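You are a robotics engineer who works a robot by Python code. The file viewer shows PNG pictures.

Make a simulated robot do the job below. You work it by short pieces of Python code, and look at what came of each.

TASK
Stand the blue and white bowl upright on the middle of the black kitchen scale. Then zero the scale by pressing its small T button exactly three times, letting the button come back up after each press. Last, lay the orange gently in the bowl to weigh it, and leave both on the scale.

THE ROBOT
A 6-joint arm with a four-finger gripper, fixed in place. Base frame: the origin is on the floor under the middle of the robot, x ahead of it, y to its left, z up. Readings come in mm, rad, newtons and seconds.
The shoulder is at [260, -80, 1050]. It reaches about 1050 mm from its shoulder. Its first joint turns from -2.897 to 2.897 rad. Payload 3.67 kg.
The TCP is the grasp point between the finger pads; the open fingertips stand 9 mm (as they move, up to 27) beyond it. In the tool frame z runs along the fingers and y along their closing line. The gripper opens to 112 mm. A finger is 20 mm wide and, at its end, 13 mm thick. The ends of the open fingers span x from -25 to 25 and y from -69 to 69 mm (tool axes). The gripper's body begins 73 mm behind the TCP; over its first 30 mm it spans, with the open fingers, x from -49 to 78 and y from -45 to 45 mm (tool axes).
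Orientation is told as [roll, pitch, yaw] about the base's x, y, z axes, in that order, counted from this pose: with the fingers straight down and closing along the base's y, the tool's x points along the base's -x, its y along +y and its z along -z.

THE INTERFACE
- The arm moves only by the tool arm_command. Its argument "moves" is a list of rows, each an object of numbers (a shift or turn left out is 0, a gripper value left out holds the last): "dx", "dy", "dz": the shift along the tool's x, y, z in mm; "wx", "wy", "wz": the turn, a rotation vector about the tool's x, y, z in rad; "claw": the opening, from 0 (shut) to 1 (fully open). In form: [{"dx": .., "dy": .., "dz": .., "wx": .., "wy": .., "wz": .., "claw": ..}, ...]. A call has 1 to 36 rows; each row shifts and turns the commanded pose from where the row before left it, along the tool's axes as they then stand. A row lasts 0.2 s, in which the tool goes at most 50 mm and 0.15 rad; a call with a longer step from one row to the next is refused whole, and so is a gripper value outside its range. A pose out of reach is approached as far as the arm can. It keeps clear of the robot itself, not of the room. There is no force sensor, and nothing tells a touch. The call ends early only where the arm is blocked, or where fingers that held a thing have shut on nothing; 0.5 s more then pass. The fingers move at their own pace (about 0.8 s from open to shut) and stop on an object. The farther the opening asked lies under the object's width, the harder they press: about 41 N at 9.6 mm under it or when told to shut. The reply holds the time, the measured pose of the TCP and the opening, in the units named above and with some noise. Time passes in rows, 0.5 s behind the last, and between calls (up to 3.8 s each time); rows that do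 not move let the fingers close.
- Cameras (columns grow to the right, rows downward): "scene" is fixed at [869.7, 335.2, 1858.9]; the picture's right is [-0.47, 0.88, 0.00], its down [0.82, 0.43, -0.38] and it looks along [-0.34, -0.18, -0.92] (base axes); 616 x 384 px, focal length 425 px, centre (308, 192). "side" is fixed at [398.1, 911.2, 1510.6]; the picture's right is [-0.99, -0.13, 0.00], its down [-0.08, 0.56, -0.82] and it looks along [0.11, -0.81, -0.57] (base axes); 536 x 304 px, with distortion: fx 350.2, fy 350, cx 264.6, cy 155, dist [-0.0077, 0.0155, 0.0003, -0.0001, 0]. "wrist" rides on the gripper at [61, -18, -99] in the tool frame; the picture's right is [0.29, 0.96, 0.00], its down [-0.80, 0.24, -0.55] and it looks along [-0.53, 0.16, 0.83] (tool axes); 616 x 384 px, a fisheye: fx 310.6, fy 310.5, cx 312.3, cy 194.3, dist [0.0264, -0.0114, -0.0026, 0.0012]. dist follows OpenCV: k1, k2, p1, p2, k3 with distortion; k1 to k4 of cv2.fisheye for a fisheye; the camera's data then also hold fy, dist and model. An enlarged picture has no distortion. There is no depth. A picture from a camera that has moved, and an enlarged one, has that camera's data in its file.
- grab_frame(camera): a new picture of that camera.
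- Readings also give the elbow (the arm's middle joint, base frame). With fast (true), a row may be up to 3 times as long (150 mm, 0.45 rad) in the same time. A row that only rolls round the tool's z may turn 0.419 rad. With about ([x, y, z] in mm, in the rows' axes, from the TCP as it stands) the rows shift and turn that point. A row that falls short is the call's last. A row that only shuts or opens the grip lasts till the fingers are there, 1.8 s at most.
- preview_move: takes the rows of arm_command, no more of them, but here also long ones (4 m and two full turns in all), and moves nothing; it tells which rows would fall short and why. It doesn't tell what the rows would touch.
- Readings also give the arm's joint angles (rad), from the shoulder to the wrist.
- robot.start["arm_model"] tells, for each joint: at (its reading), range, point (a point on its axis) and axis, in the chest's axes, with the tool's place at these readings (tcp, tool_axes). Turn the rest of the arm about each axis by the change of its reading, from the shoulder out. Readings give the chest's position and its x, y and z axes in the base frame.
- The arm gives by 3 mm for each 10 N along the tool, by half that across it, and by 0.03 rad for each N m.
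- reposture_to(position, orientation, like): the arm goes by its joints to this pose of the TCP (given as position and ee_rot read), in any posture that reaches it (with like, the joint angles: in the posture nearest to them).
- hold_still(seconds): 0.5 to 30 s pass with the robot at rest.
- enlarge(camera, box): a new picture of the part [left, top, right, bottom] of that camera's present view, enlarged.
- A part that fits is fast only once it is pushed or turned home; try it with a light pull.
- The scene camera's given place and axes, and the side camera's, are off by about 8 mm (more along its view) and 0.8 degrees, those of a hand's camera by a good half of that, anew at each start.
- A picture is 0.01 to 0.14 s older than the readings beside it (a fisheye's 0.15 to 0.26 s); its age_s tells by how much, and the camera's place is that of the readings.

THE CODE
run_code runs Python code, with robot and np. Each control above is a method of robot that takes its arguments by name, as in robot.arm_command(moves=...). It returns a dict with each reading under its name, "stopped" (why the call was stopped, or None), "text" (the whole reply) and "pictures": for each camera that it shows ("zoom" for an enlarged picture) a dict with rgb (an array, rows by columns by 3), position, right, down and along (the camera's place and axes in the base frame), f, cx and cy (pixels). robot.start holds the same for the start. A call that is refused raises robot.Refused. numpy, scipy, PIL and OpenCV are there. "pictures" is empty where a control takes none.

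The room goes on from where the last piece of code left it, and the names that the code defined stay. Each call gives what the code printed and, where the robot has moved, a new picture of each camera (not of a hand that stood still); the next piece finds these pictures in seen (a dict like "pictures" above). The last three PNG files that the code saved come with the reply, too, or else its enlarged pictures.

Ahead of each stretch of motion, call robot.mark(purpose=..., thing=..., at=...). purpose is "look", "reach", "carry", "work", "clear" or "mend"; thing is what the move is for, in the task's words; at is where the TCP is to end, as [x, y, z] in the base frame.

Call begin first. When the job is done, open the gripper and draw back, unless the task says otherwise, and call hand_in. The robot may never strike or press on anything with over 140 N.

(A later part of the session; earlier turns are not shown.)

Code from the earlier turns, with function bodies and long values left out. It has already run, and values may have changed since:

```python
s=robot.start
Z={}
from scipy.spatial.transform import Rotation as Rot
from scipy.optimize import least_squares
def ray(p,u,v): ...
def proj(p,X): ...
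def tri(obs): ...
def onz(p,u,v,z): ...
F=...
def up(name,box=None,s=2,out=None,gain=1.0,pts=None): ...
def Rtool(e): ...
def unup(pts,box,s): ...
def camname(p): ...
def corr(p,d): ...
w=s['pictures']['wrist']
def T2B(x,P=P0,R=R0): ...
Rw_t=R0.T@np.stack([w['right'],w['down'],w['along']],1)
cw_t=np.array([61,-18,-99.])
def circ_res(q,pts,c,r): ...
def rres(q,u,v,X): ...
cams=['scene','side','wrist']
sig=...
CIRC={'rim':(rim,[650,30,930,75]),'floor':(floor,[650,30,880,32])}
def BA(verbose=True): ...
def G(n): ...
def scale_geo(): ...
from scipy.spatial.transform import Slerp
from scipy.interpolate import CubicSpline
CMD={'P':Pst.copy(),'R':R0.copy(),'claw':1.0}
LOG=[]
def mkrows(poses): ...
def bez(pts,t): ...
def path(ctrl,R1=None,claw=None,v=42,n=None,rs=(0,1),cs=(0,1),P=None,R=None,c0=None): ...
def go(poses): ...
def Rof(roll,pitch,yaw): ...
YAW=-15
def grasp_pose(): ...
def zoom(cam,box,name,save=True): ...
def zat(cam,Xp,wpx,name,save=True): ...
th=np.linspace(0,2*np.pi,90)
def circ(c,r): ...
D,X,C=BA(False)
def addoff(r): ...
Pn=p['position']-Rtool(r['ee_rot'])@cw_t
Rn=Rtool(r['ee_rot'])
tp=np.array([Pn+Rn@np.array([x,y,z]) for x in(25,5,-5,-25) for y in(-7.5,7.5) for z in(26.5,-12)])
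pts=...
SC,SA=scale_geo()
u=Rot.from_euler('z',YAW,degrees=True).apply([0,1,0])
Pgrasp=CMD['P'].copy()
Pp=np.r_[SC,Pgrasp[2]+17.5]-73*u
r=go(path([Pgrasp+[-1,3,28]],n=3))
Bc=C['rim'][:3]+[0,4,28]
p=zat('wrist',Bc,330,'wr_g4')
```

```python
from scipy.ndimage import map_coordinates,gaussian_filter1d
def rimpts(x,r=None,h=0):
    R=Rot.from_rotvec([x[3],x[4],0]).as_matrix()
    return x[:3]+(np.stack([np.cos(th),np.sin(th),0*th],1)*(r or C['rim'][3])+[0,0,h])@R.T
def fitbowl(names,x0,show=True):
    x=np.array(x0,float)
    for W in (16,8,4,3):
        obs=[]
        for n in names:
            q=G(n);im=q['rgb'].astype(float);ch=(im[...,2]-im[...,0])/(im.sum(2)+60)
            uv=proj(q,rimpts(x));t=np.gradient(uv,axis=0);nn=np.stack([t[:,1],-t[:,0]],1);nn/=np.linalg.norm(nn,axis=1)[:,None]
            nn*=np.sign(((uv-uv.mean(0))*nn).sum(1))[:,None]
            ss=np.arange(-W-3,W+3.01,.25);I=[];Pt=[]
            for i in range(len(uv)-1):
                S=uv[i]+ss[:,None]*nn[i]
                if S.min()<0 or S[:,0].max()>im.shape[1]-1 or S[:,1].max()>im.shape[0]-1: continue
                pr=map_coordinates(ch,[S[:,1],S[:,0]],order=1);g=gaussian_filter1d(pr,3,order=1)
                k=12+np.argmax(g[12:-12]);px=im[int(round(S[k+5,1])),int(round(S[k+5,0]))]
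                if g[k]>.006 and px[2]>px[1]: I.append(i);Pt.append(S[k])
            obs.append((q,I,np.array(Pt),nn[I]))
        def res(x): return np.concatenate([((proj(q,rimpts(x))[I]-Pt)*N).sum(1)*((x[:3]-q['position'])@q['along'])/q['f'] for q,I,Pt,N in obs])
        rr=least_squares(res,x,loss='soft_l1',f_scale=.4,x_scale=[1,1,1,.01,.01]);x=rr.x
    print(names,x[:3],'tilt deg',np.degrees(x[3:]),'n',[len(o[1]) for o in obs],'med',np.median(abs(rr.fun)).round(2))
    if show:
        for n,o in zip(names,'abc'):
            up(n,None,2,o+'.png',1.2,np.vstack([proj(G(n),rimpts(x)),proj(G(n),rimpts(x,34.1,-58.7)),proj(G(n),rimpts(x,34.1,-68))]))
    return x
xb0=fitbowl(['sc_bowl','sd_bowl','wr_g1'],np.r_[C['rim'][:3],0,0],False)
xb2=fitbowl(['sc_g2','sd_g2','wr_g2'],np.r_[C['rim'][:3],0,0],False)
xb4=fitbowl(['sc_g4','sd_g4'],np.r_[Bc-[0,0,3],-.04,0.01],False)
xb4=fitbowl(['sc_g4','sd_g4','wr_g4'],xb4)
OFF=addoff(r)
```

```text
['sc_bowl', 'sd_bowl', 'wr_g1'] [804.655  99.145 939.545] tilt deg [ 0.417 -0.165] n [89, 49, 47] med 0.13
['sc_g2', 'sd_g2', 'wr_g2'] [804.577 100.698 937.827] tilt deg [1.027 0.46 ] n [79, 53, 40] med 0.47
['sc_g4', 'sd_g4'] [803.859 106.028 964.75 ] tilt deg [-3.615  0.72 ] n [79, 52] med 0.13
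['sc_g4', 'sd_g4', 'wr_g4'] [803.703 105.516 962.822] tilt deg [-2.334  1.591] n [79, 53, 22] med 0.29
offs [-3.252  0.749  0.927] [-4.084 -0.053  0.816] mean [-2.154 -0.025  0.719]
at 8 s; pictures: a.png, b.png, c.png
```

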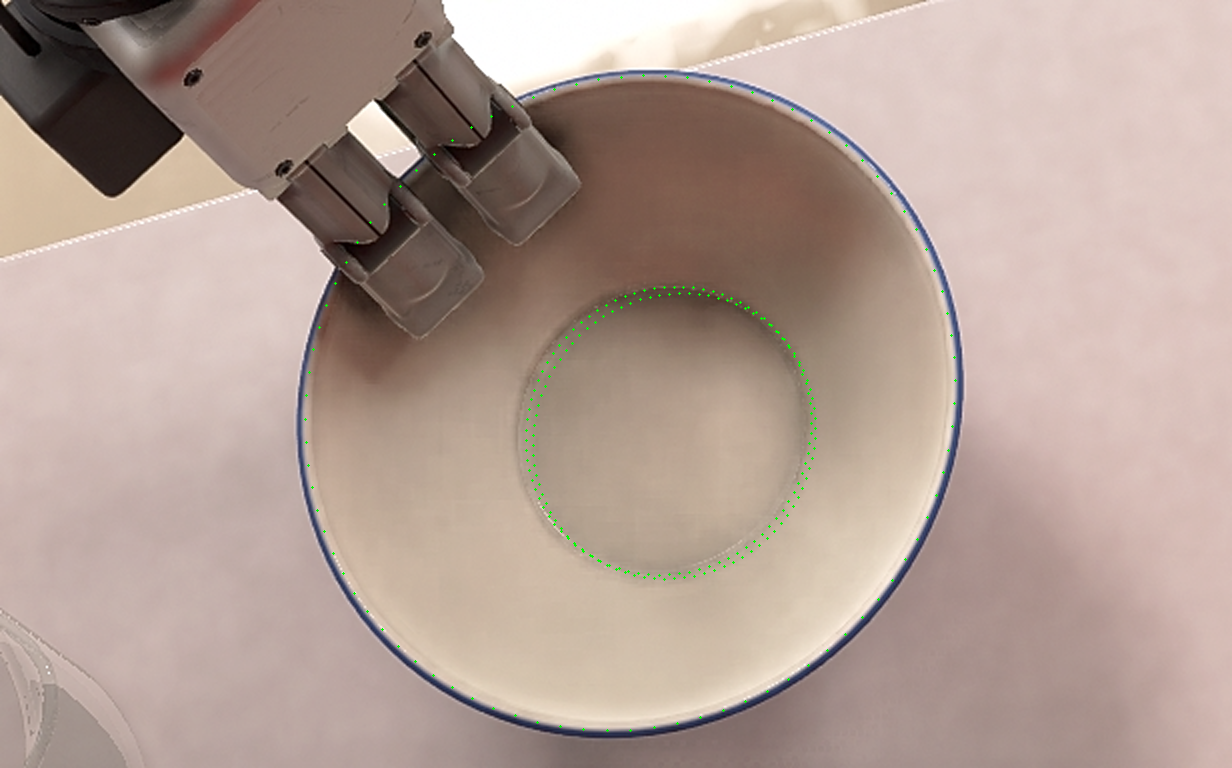

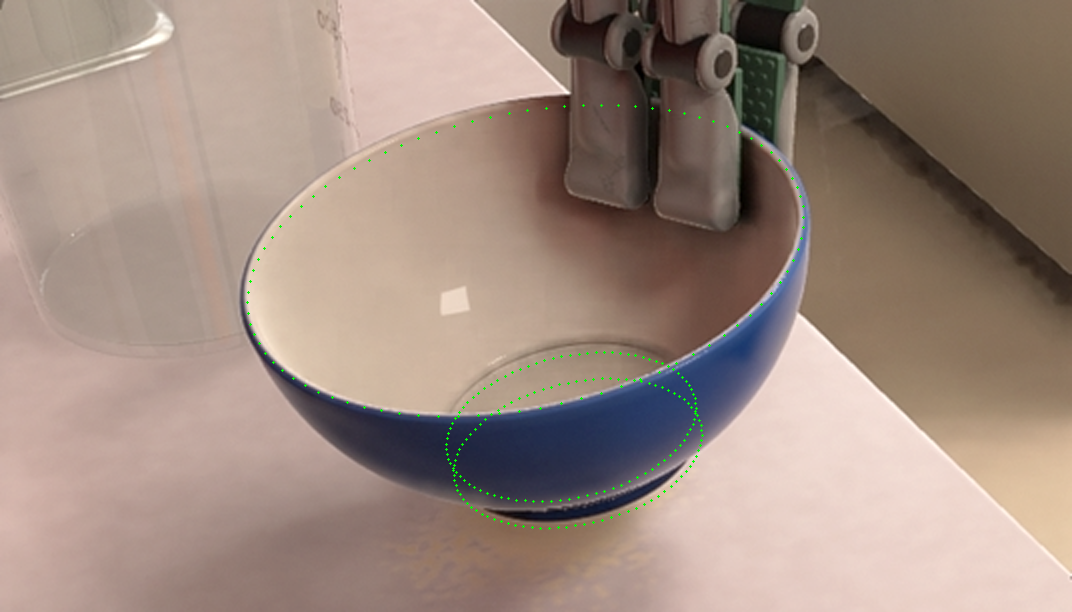

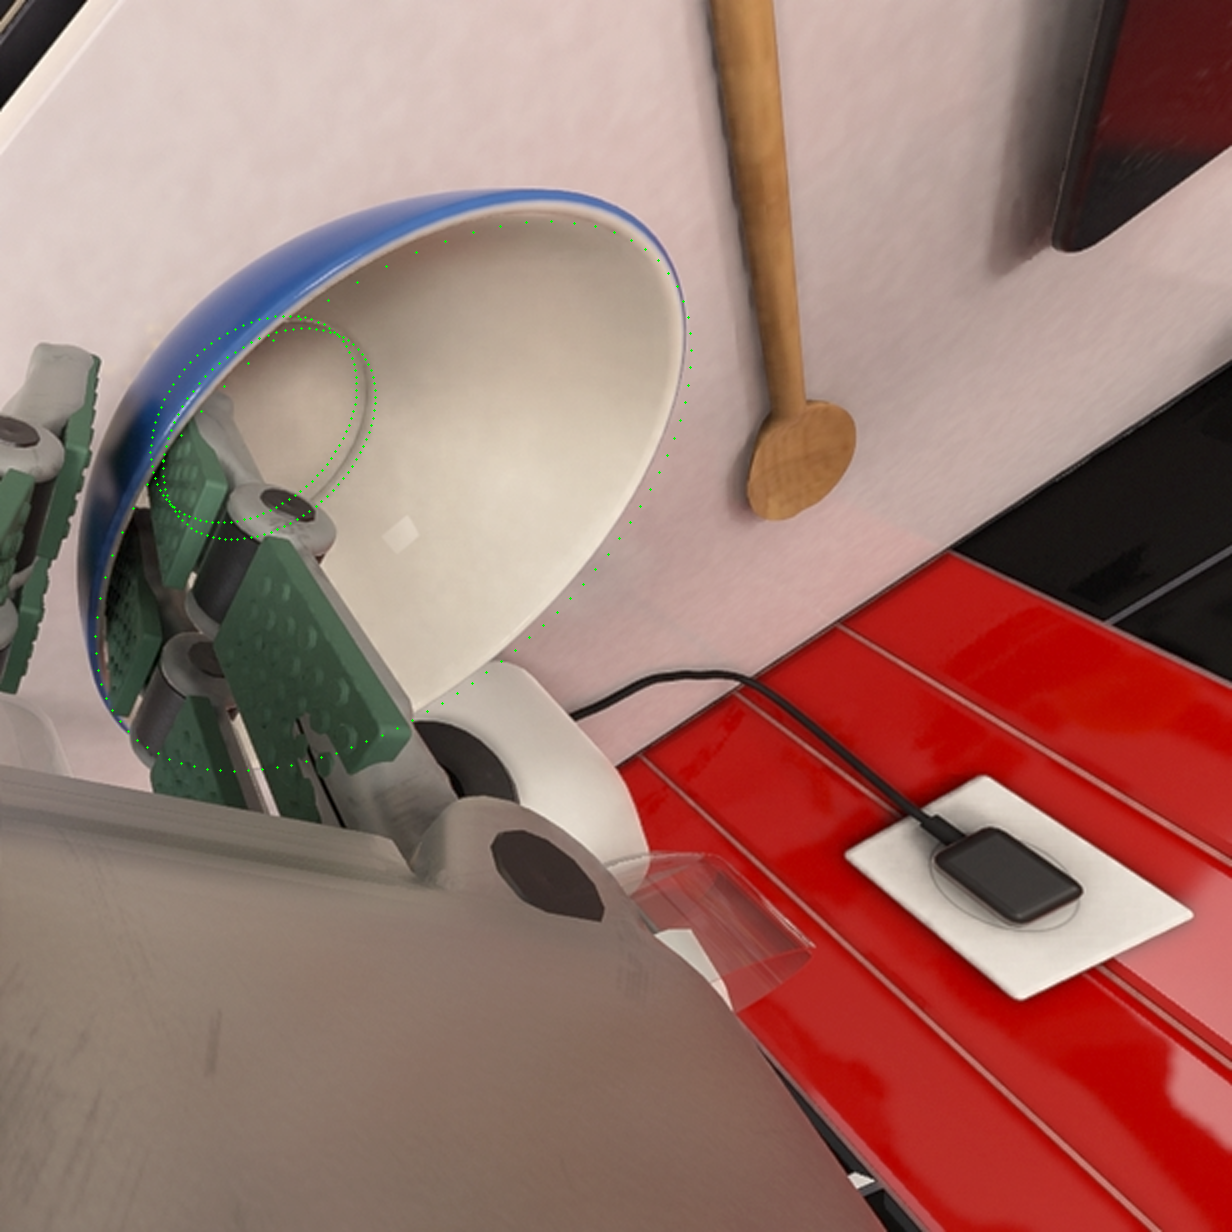

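```python
xb0=fitbowl(['sc_bowl','sd_bowl'],np.r_[C['rim'][:3],0,0],False)
xb4=fitbowl(['sc_g4','sd_g4'],np.r_[Bc-[0,0,3],-.04,0.01],False)
bt=CMD['R'].T@(xb4[:3]-CMD['P'])
Rp=Rof(20.7,0,YAW)
rim_goal=np.r_[SC,xb0[2]+17.5]
Pp=rim_goal-Rp@bt;print(bt,Pp)
robot.mark(purpose='carry',thing='blue and white bowl',at=(Pp+OFF).round(1).tolist())
Ph=Pp+[0,0,16]
d=Ph-CMD['P'];d[2]=0
pl=path([CMD['P']+.12*d+[0,0,60],Ph-.08*d+[0,0,60],Ph],Rp,v=38,rs=(0,.7))
r=go(pl)
Bc=rim_goal+[0,0,16]
p=zat('scene',Bc-[0,0,30],190,'sc_g5');p=zat('side',Bc-[0,0,35],170,'sd_g5');p=zat('wrist',Bc-[0,30,30],380,'wr_g5')
```

```text
['sc_bowl', 'sd_bowl'] [804.818  99.162 939.646] tilt deg [ 0.296 -0.171] n [89, 50] med 0.13
['sc_g4', 'sd_g4'] [803.859 106.028 964.75 ] tilt deg [-3.615  0.72 ] n [79, 52] med 0.13
[ 1.945 71.338 21.52 ] [624.502 383.554 952.061]
stopped None t 12.1 pos [621.5, 384.5, 969.5] rot [0.36, 0.002, -0.261] open 14.9 err [-3.002  0.946  1.439] [-0.001  0.002  0.001] q [-0.977, 0.417, 0.0, 1.873, 0.232, 0.522, 1.058]
at 12 s; pictures: scene, wrist, side, sc_g5.png, sd_g5.png, wr_g5.png
```

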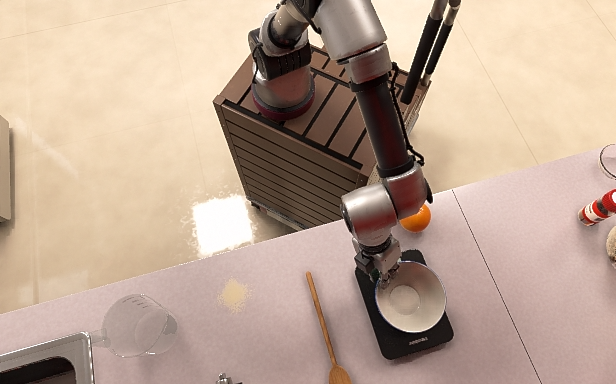

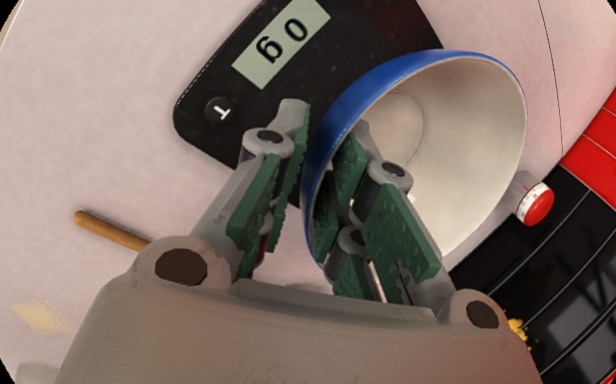

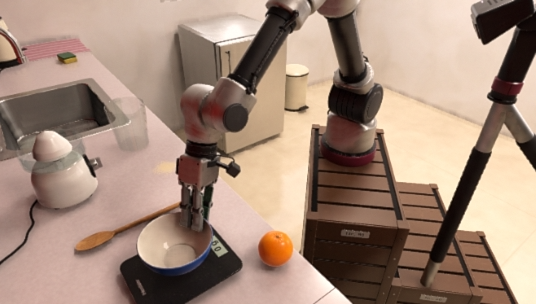

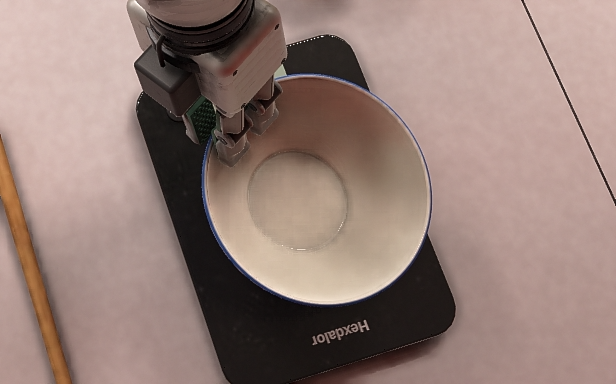

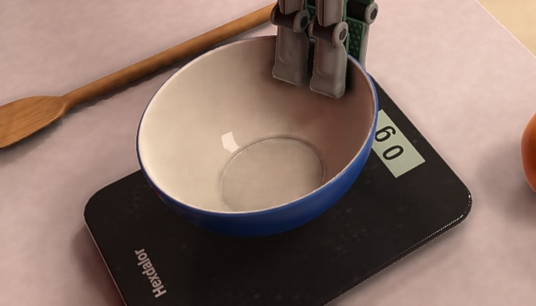

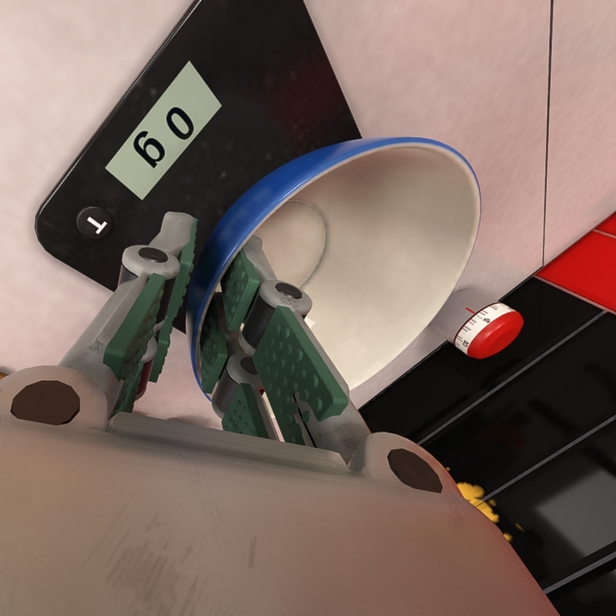

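```python
OFF=addoff(r)
xb5=fitbowl(['sc_g5','sd_g5'],np.r_[Bc,0,0],False);print(Bc)
p=zoom('wrist',[170,0,340,150],'wr_b5',False)
pts=proj(G('wr_b5'),np.array([X[k] for k in('btn','d1','d2','d3','d4')]));print(pts)
pts2=proj(G('wr_g5'),np.array([X[k] for k in('btn','d1','d2','d3','d4')]));print(pts2)
up('wr_g5',[40,40,260,260],5,'a.png',1.5,pts2)
p=zat('side',CMD['P'],90,'sd_f5',False);up('sd_f5',[130,20,400,280],4,'b.png',1.8)
p=zat('scene',CMD['P'],103,'sc_f5',False);up('sc_f5',[170,20,440,290],4,'c.png',1.8)
```

```text
offs [-3.002  0.946  1.439] [-3.066  0.324  0.993] mean [-2.33   0.107  0.818]
['sc_g5', 'sd_g5'] [642.814 455.339 972.536] tilt deg [-0.568  0.059] n [77, 48] med 0.16
[641.864 455.864 973.146]
[[242.57  483.247]
 [273.367 335.833]
 [376.19  422.678]
 [597.201 162.444]
 [508.358  40.455]]
[[ 97.11  227.647]
 [108.344 173.875]
 [145.85  205.553]
 [226.467 110.629]
 [194.06   66.131]]
at 12 s; pictures: a.png, b.png, c.png
```

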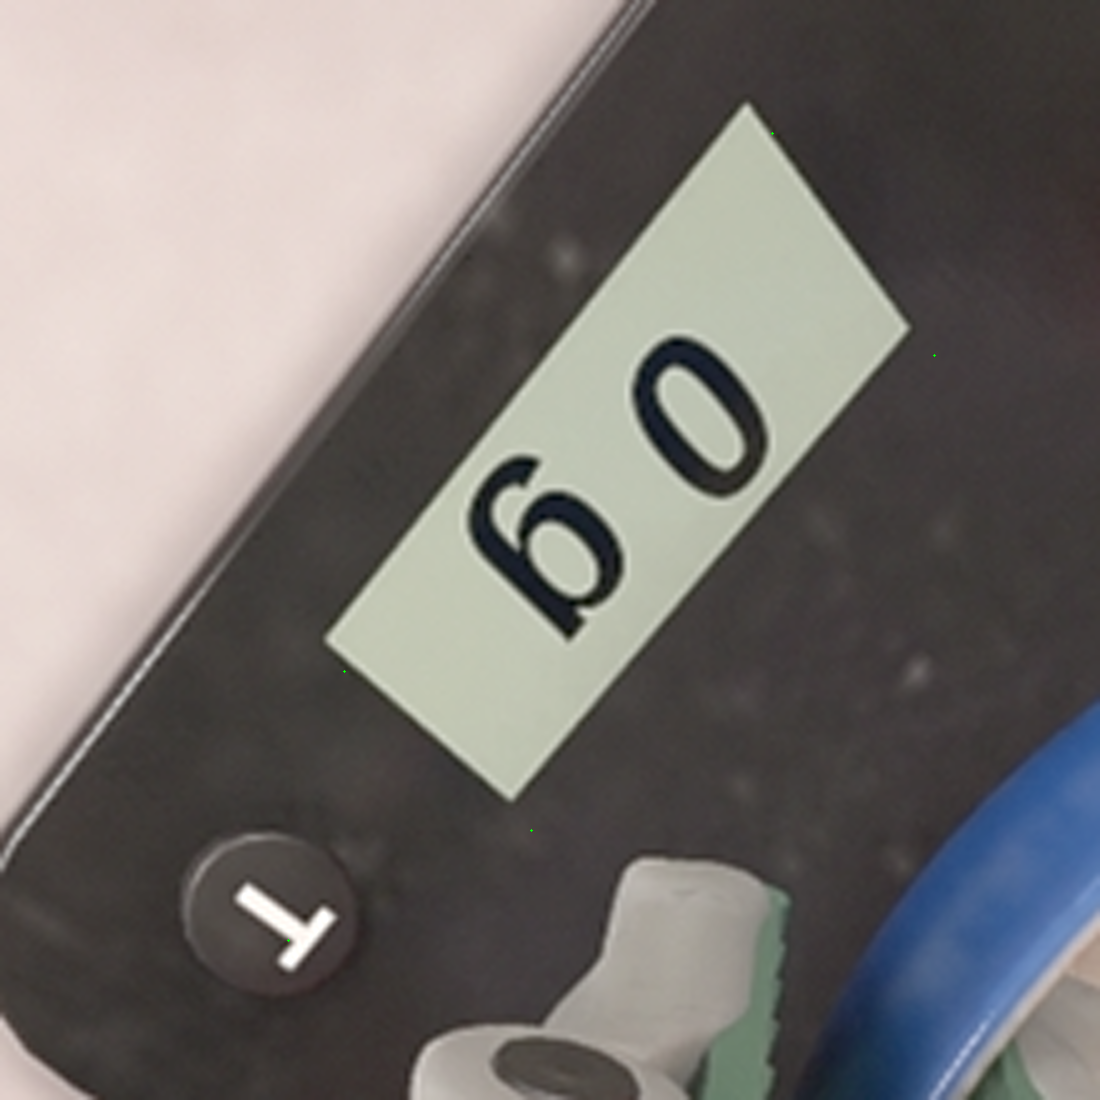

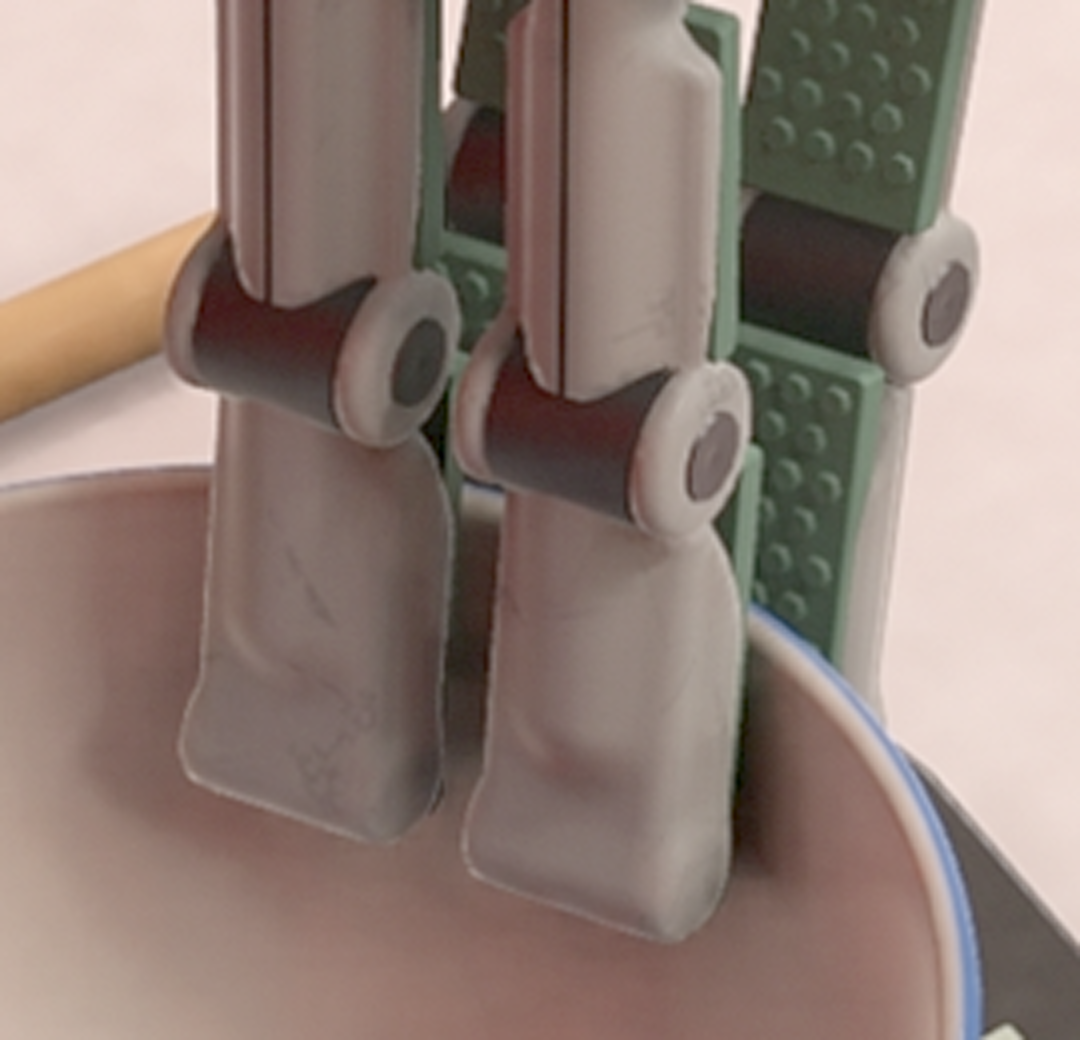

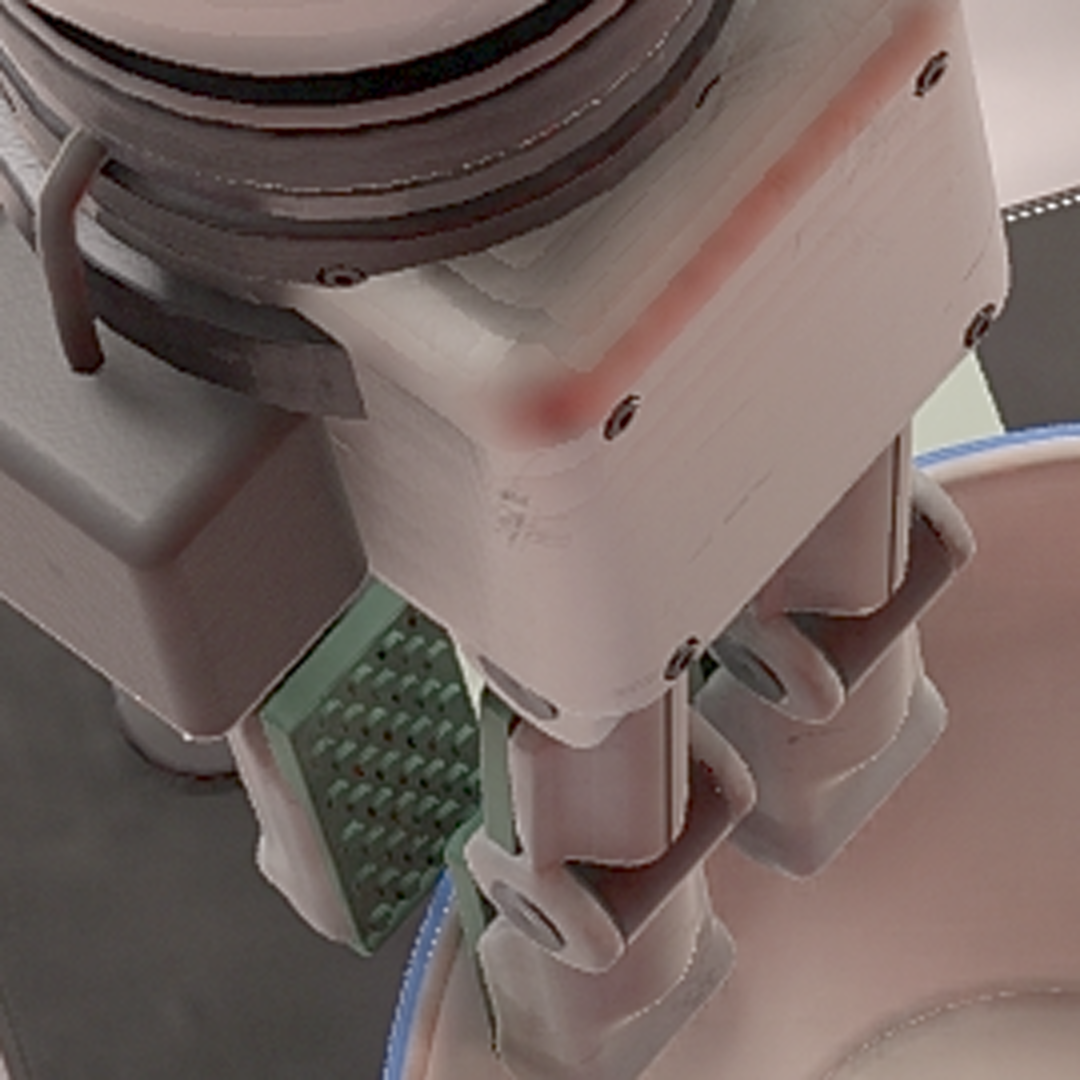

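```python
robot.mark(purpose='carry',thing='blue and white bowl',at=(Pp+OFF).round(1).tolist())
r=go(path([CMD['P']+[-.8,1.0,-16]],n=4))
p=zat('scene',rim_goal-[0,0,30],190,'sc_g6');p=zat('side',rim_goal-[0,0,35],170,'sd_g6');p=zat('wrist',rim_goal-[0,30,30],380,'wr_g6')
xb6=fitbowl(['sc_g6','sd_g6'],np.r_[rim_goal,0,0],False)
OFF=addoff(r)
```

```text
stopped None t 13.3 pos [621.1, 386.5, 954.4] rot [0.364, 0.003, -0.261] open 14.9 err [-2.602  1.946  2.339] [0.003 0.002 0.001] q [-0.979, 0.44, 0.0, 1.881, 0.255, 0.485, 1.035]
['sc_g6', 'sd_g6'] [641.91  456.957 957.285] tilt deg [ 0.139 -0.14 ] n [77, 50] med 0.17
offs [-2.602  1.946  2.339] [-2.566 -0.876  2.293] mean [-2.372  0.178  1.068]
at 13 s; pictures: scene, wrist, side, sc_g6.png, sd_g6.png, wr_g6.png
```

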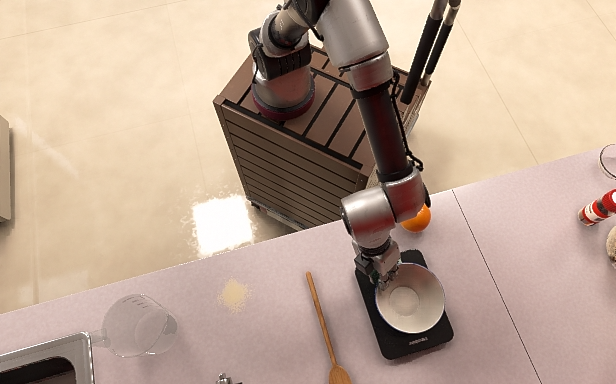

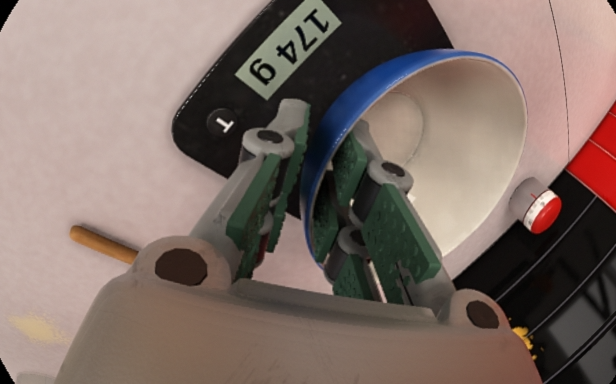

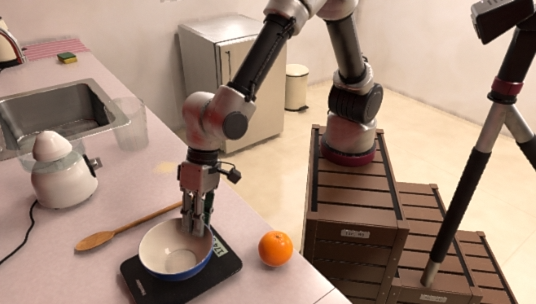

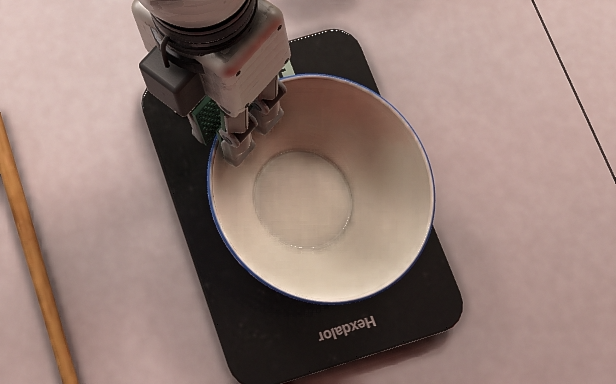

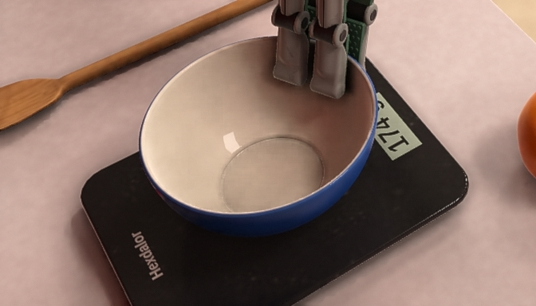

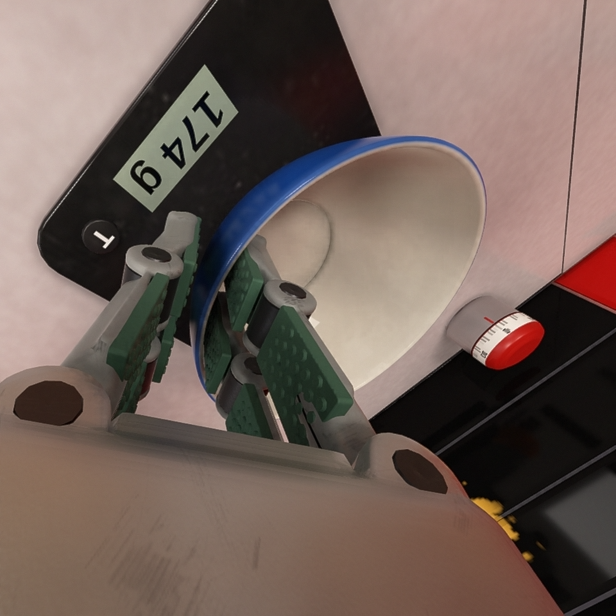

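```python
for k,(u_,v_) in zip(('btn','d1','d2','d3','d4'),unup([(271,914),(324,639),(511,802),(911,327),(747,101)],[40,40],5)):
    F[k].append(('wr_g5',u_,v_))
up('wr_g6',[40,50,260,270],5,'a.png',1.5)
up('sc_btn',[150,90,440,250],4,'b.png',1.6)
up('sc_grip',[230,0,420,160],5,'c.png',1.6)
```

```text
at 13 s; pictures: a.png, b.png, c.png
```

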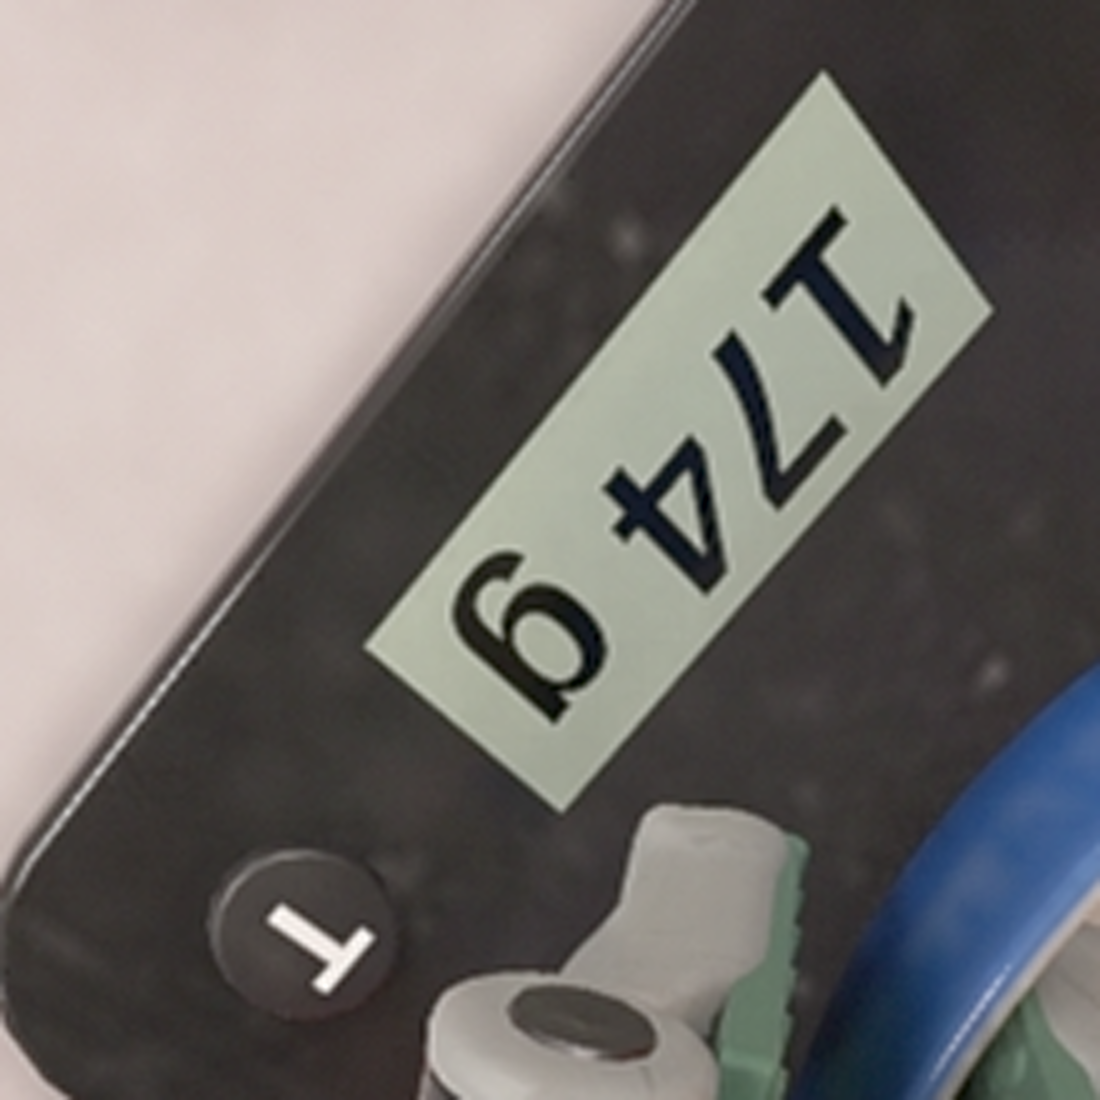

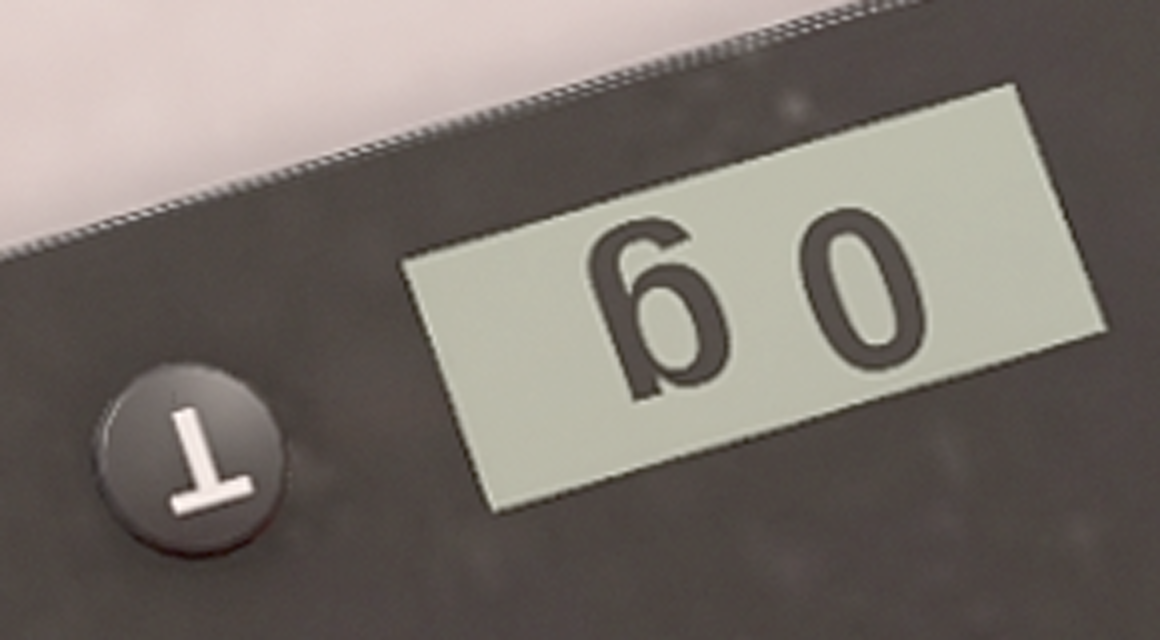

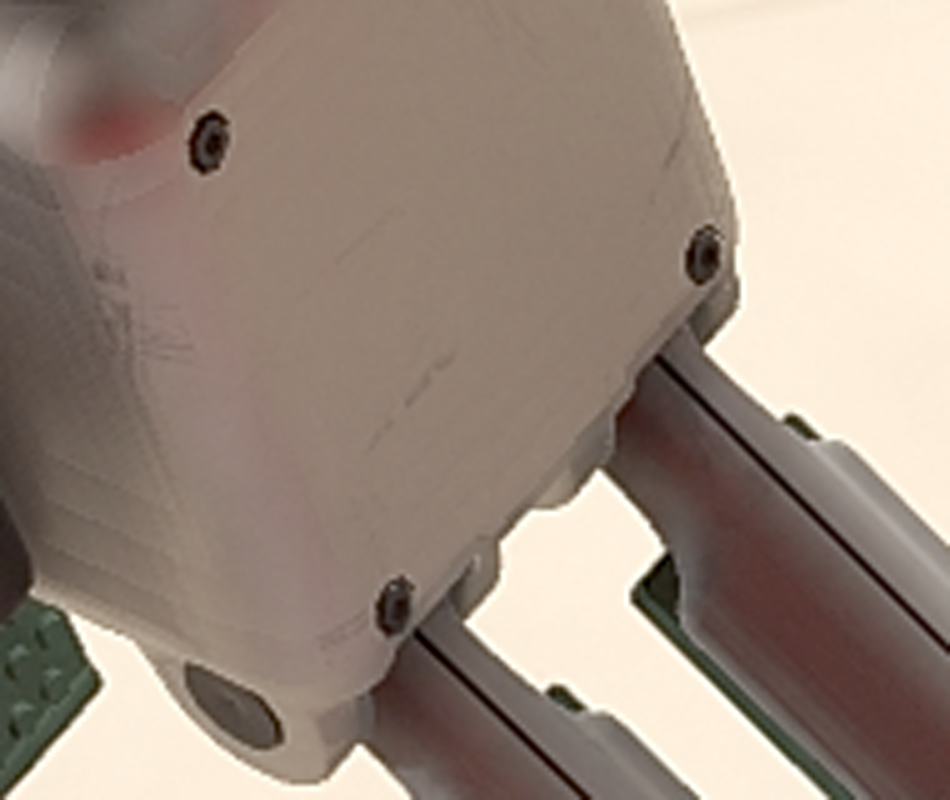

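```python
for k,(u_,v_) in zip(('btn','d1','d2','d3','d4'),unup([(305,935),(363,647),(562,814),(995,310),(823,69)],[40,50],5)):
    F[k].append(('wr_g6',u_,v_))
F['Tfoot']=[('sd_btn',*unup([(493,356)],[130,30],6)[0]),('sc_btn',*unup([(183,409)],[150,90],4)[0]),('wr_g5',*unup([(242,892)],[40,40],5)[0]),('wr_g6',*unup([(273,912)],[40,50],5)[0])]
F['Tjun']=[('sd_btn',*unup([(383,413)],[130,30],6)[0]),('sc_btn',*unup([(211,496)],[150,90],4)[0]),('wr_g5',*unup([(307,939)],[40,40],5)[0]),('wr_g6',*unup([(343,961)],[40,50],5)[0])]
def stop_from(r,wp):
    Rc=np.stack([wp['right'],wp['down'],wp['along']],1)@Rw_t.T
    Rm=Rot.from_matrix([Rc,Rtool(r['ee_rot'])]).mean().as_matrix()
    return ((np.array(r['position'])+wp['position']-Rm@cw_t)/2,Rm)
STOP={'s0':stop_from(s,w),'s1':stop_from(LOG[0][2],Z['wr_g1']),'s5':stop_from(LOG[3][2],Z['wr_g5']),'s6':stop_from(LOG[4][2],Z['wr_g6'])}
PICSTOP={'wr_scale':'s0','wr_bowl':'s0','wr_padL':'s0','wr_padR':'s0','sc_grip':'s0','sd_grip':'s0','wr_g1':'s1','sc_g1':'s1','sd_g1':'s1','wr_g5':'s5','sc_f5':'s5','sd_f5':'s5','wr_g6':'s6','wr_g3':'s5'}
TP={} # name: (prior, sigma, obs)
def tp(name,prior,sg,*obs): TP[name]=(np.array(prior,float),sg,list(obs))
def o_(n,pt,box,sc): return (n,*unup([pt],box,sc)[0])
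for i,x in enumerate([24.7,5,-5,-24.7]):
    tp('oL%d'%i,(x,-56,9),.7,o_('sc_grip',[(510,170),(425,265),(380,320),(290,415)][i],[80,80],3),('wr_padL',*[(471,136),(464,292),(459,355),(453,478)][i]))
    tp('oR%d'%i,(x,56,9),.7,('wr_padR',*[(191,82),(125,192),(95,241),(41,331)][i]))
TP['oL0'][2].append(o_('sd_grip',(645,312),[170,80],4))
tp('scr1',(-23,33,-85),10,o_('sc_grip',(396,606),[230,0],5),o_('sc_g1',(368,524),[100,0],3),o_('sc_f5',(683,659),[170,20],4))
tp('scr2',(23,33,-85),10,o_('sc_grip',(704,254),[230,0],5),o_('sc_g1',(626,291),[100,0],3),o_('sc_f5',(980,326),[170,20],4))
tp('scr3',(-23,33,-130),10,o_('sc_grip',(209,142),[230,0],5),o_('sc_g1',(189,345),[100,0],3),o_('sc_f5',(622,416),[170,20],4))
tp('scr4',(23,33,-130),10,o_('sc_g1',(461,105),[100,0],3),o_('sc_f5',(932,73),[170,20],4))
tp('hubL15',(26,-20,-20),10,o_('wr_g3',(317,337),[0,0],2),o_('sd_f5',(946,303),[130,20],4))
tp('hubR15',(26,20,-20),10,o_('wr_g3',(1049,527),[0,0],2),o_('sd_f5',(716,455),[130,20],4))
tp('hubR15b',(-4,20,-20),10,o_('sd_f5',(421,361),[130,20],4))
tp('padL15',(-24.7,-7.5,26.5),1,o_('sc_f5',(367,953),[170,20],4))
tp('hubR47',(26,35,-20),10,o_('wr_g1',(665,781),[70,140],3),o_('sd_g1',(546,305),[160,20],5))
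tp('padL47',(24.7,-23.7,24),2,('wr_g1',46,272),o_('sd_g1',(832,644),[160,20],5))
def wcam(p,P,R,d):
    q=dict(p);A=R@Rw_t;q['position']=P+R@cw_t;q['right'],q['down'],q['along']=A.T
    return corr(q,d)
def BA2(thr=1.0):
    blocks=[('D',c,D[c]) for c in cams]+[('X',k,X.get(k,tri(F[k])[0])) for k in F]+[('C',k,C[k]) for k in CIRC]+[('S',k,np.zeros(6)) for k in STOP]+[('T',k,TP[k][0]) for k in TP]
    x0=np.concatenate([b[2] for b in blocks]);xs=np.concatenate([[1,1,1,.001,.001,.001] if b[0] in 'DS' else np.ones(len(b[2])) for b in blocks])
    def unpack(x):
        U={a:{} for a in 'DXCST'};i=0
        for a,k,v in blocks: U[a][k]=x[i:i+len(v)];i+=len(v)
        return U
    def res(x,rep=False):
        U=unpack(x);Q={}
        PS={k:(STOP[k][0]+U['S'][k][:3],Rot.from_rotvec(U['S'][k][3:]).as_matrix()@STOP[k][1]) for k in STOP}
        def g(n):
            if n not in Q:
                c=camname(Z[n]);Q[n]=corr(Z[n],U['D'][c]) if c!='wrist' else wcam(Z[n],*PS[PICSTOP[n]],U['D'][c])
            return Q[n]
        out=[U['D'][c]/sig[c] for c in cams]+[U['S'][k]/[.9,.9,.9,.0015,.0015,.0015] for k in STOP]
        for k in F:
            for n,u,v in F[k]:
                e=rres(g(n),u,v,U['X'][k]);out.append(e/(1.5 if k=='logo' else .7 if k in('btn','stem') else .4))
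                if rep and np.linalg.norm(e)>thr: print(k,n,e)
        for k,(pr,sg,ob) in TP.items():
            out.append((U['T'][k]-pr)/sg)
            for n,u,v in ob:
                P,R=PS[PICSTOP[n]];e=rres(g(n),u,v,P+R@U['T'][k]);out.append(e/.5)
                if rep and np.linalg.norm(e)>thr: print(k,n,e)
        for k in CIRC:
            for n,pts in CIRC[k][0].items(): out.append(np.array(circ_res(g(n),pts,U['C'][k][:3],U['C'][k][3])))
        out.append((U['C']['rim'][:2]-U['C']['floor'][:2])/.3)
        zs=np.array([U['X'][k][2] for k in('d1','d2','d3','d4','logo')]);out.append((zs-zs.mean())/.3)
        if rep: U['PS']=PS;return U
        return np.concatenate(out)
    rr=least_squares(res,x0,x_scale=xs,max_nfev=12)
    U=res(rr.x,True);sd=unpack(np.sqrt(np.diag(np.linalg.inv(rr.jac.T@rr.jac))))
    for a in 'DXCST':
        for k in U[a]: print(k,U[a][k],'+-',sd[a][k])
    return U
U=BA2();D,X,C=U['D'],U['X'],U['C']
for k,i in(('s1',0),('s5',3),('s6',4)): print(k,U['PS'][k][0]-LOG[i][0])
SC,SA=scale_geo()
xb6=fitbowl(['sc_g6','sd_g6'],np.r_[rim_goal,0,0],False)
```

```text
scene [  2.738  -1.731 -19.552   0.011  -0.008  -0.013] +- [3.091 3.349 1.523 0.003 0.003 0.002]
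side [ 0.987  3.018  5.868  0.002 -0.004 -0.006] +- [2.211 2.672 2.248 0.003 0.002 0.002]
wrist [ 0.505  2.589 -8.771  0.006 -0.003  0.008] +- [0.441 0.447 0.585 0.002 0.002 0.002]
btn [617.277 355.796 889.452] +- [0.79  0.777 1.075]
d1 [591.564 364.952 887.812] +- [0.733 0.736 0.967]
d2 [608.525 382.136 887.883] +- [0.751 0.749 0.965]
d3 [565.888 424.446 887.89 ] +- [0.77  0.817 0.983]
d4 [549.033 407.284 887.763] +- [0.758 0.799 0.985]
stem [441.149 395.409 939.354] +- [0.854 0.97  1.176]
logo [702.536 519.715 887.842] +- [1.272 1.382 1.01 ]
Tfoot [614.393 353.195 890.734] +- [0.743 0.725 1.021]
Tjun [620.19  358.881 890.547] +- [0.75  0.728 1.011]
rim [802.884  99.28  938.67   73.16 ] +- [0.769 0.647 0.868 0.187]
floor [802.708  99.251 879.864  34.099] +- [0.81  0.666 1.037 0.205]
s0 [-0.438  0.472 -0.009 -0.001 -0.001  0.001] +- [0.759 0.77  0.761 0.001 0.001 0.001]
s1 [ 0.032  0.003 -0.794  0.     0.001  0.   ] +- [0.602 0.618 0.688 0.001 0.001 0.001]
s5 [ 0.655  0.197  0.728  0.001 -0.    -0.   ] +- [0.589 0.6   0.668 0.001 0.001 0.001]
s6 [-0.219 -0.734 -0.002 -0.     0.     0.   ] +- [0.605 0.611 0.707 0.001 0.001 0.001]
oL0 [ 24.63  -56.145   9.112] +- [0.412 0.464 0.534]
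oR0 [25.09  56.101  9.064] +- [0.484 0.546 0.631]
oL1 [  4.802 -55.864   8.785] +- [0.42  0.455 0.529]
oR1 [ 5.251 56.136  9.039] +- [0.502 0.539 0.618]
oL2 [ -5.259 -56.096   9.38 ] +- [0.424 0.451 0.522]
oR2 [-4.753 56.119  9.069] +- [0.514 0.535 0.611]
oL3 [-25.137 -55.919   8.804] +- [0.435 0.445 0.509]
oR3 [-24.775  56.062   8.904] +- [0.539 0.527 0.596]
scr1 [-18.441  39.756 -84.919] +- [0.727 1.069 1.293]
scr2 [ 19.516  39.728 -85.093] +- [0.774 1.069 1.274]
scr3 [ -18.466   39.747 -126.936] +- [0.803 1.159 1.277]
scr4 [  19.465   39.427 -126.738] +- [0.847 1.278 1.663]
hubL15 [ 26.338 -20.384 -22.252] +- [0.621 0.601 0.978]
hubR15 [ 26.701  19.892 -22.327] +- [0.586 0.595 0.867]
hubR15b [ -3.929  18.977 -21.802] +- [4.742 7.769 4.286]
padL15 [-24.673  -8.406  26.127] +- [0.606 0.643 0.938]
hubR47 [ 26.402  36.564 -22.825] +- [0.58  0.64  0.739]
padL47 [ 25.043 -23.923  25.351] +- [0.562 0.561 0.829]
s1 [-2.214  0.474  0.908]
s5 [-2.439  0.781  1.873]
s6 [-2.842 -0.036  2.346]
[[622.744 318.309]
 [777.126 473.816]
 [657.365 591.964]
 [501.442 438.302]] [170.624 219.125 168.231 218.916] [639.669 455.598]
axis [0.708 0.706] 44.894790173292776
['sc_g6', 'sd_g6'] [639.91  456.865 955.312] tilt deg [0.337 0.093] n [77, 51] med 0.16
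at 13 s; pictures: none, as the robot has not moved
```

```python
OFF=np.array([-2.5,0.4,1.6])
BOWL=xb6[:3].copy()
BTN=np.array([617.3,355.9,890.6])
Rb=Rof(15,-8,YAW)
ct=np.array([20,-7,25.3])
Pb=BTN-Rb@ct+[0,0,.5]-OFF   # commanded pose at first touch
print(Pb)
prof=np.array([(0,74.5),(-5,74.2),(-10,73.2),(-15,72.3),(-20,70.5),(-25,68.6),(-30,65.9),(-35,63.2),(-40,59.7),(-45,55.6),(-50,50.7),(-55,45),(-60,37)])
zz=np.linspace(0,-60,121);po=np.stack([np.interp(-zz,-prof[:,0],prof[:,1]),zz],1)
tt=np.gradient(po,axis=0);tt/=np.linalg.norm(tt,axis=1)[:,None];pm=po+2*np.stack([tt[:,1],-tt[:,0]],1)
def fingers(op):
    yh=op/2+12.5;zh=-81.5+np.sqrt(3547-(yh-26.5)**2);pts=[]
    for sg in(1,-1):
        for x in(-25,-15,-5,5,15,25):
            for z in np.linspace(zh+9,zh+48.8,15): pts+=[(x,sg*op/2,z),(x,sg*(op/2+6.5),z),(x,sg*(op/2+13+3*(zh+48.8-z)/40),z)]
            for a in np.linspace(0,6.28,12): pts.append((x*1.07,sg*(yh+10*np.cos(a)),zh+10*np.sin(a)))
            for f in np.linspace(0,1,15): pts+=[(x,sg*(yh+(26.5-yh)*f+e),zh+(-81.5-zh)*f) for e in(-11,9)]
    return np.array(pts)
def clear(P,R,op):
    W=P+OFF+fingers(op)@R.T-BOWL;q=np.stack([np.hypot(W[:,0],W[:,1]),W[:,2]],1)
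    return np.linalg.norm(q[:,None]-pm[None],axis=2).min()-2
def spline(way,R1,n,rs=(0,1)):
    W=np.array([CMD['P']]+list(way));d=np.r_[0,np.cumsum(np.linalg.norm(np.diff(W,axis=0),axis=1))]
    cs=CubicSpline(d/d[-1],W,bc_type='natural');sl=Slerp([0,1],Rot.from_matrix([CMD['R'],R1]));out=[]
    for i in range(1,n+1):
        t=i/n;e=.4*t+.6*t*t*(3-2*t)
        out.append([cs(e),sl(float(np.clip((e-rs[0])/(rs[1]-rs[0]),0,1))).as_matrix(),None])
    return out
Phov=Pb-10*Rb[:,2]
P=CMD['P']
pl=spline([P-18*Rp[:,2],P-37*Rp[:,2]-2*u,(P-45*Rp[:,2]+Pb-88*Rb[:,2])/2,Pb-68*Rb[:,2],Pb-40*Rb[:,2],Phov],Rb,12,rs=(.2,.8))
for i,(p_,r_,_) in enumerate(pl): print(i,p_,[round(clear(p_,r_,o),1) for o in(30,15,0)])
print(clear(P,Rp,15),clear(P,Rp,30),clear(Pb-[0,0,5],Rb,0))
```

```text
[635.457 351.526 918.278]
0 [623.168 382.381 957.961] [np.float64(5.8), np.float64(-1.1), np.float64(-1.8)]
1 [622.319 379.26  966.526] [np.float64(5.9), np.float64(-0.7), np.float64(-1.9)]
2 [621.047 375.336 977.039] [np.float64(5.8), np.float64(-0.9), np.float64(0.1)]
3 [619.556 368.416 988.686] [np.float64(12.2), np.float64(10.6), np.float64(11.8)]
4 [618.692 356.175 997.812] [np.float64(22.3), np.float64(22.6), np.float64(24.0)]
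5 [619.941 342.958 993.872] [np.float64(21.4), np.float64(23.4), np.float64(27.9)]
6 [622.764 336.335 979.887] [np.float64(13.7), np.float64(20.0), np.float64(27.2)]
7 [625.595 339.068 966.11 ] [np.float64(9.6), np.float64(17.1), np.float64(24.7)]
8 [628.189 343.943 953.618] [np.float64(7.1), np.float64(14.6), np.float64(22.1)]
9 [630.447 346.835 942.667] [np.float64(5.8), np.float64(13.3), np.float64(20.9)]
10 [632.253 348.438 933.872] [np.float64(3.0), np.float64(9.5), np.float64(17.0)]
11 [633.489 349.374 927.843] [np.float64(1.0), np.float64(8.1), np.float64(15.6)]
-1.1652436279384304 5.8161968923474205 14.401848891061167
at 13 s; pictures: none, as the robot has not moved
```

```python
robot.mark(purpose='clear',thing='blue and white bowl',at=(CMD['P']+OFF).round(1).tolist())
r=robot.arm_command(moves=[{'claw':.28}]);CMD['claw']=.28;print(r['opening'],r['time_s'],r['position'])
assert r['opening']>27
robot.mark(purpose='reach',thing='T button',at=(Phov+OFF).round(1).tolist())
pl[4][2]=0.0
r=go(pl)
addoff(r)
p=zat('scene',BTN+[0,0,20],103,'sc_h');p=zat('side',BTN+[0,0,40],100,'sd_h');p=zat('wrist',BTN,150,'wr_h')
```

```text
31.5 14.0 [620.3, 386.1, 953.0]
stopped None t 16.8 pos [630.3, 352.8, 928.5] rot [0.263, -0.133, -0.259] open 0.0 err [-3.189  3.426  0.657] [0.003 0.006 0.003] q [-1.002, 0.443, 0.0, 2.011, -0.113, 0.398, 1.34]
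offs [-3.189  3.426  0.657] [-2.58  -0.44   1.064] mean [-2.445  0.366  1.038]
at 17 s; pictures: scene, wrist, side, sc_h.png, sd_h.png, wr_h.png
```

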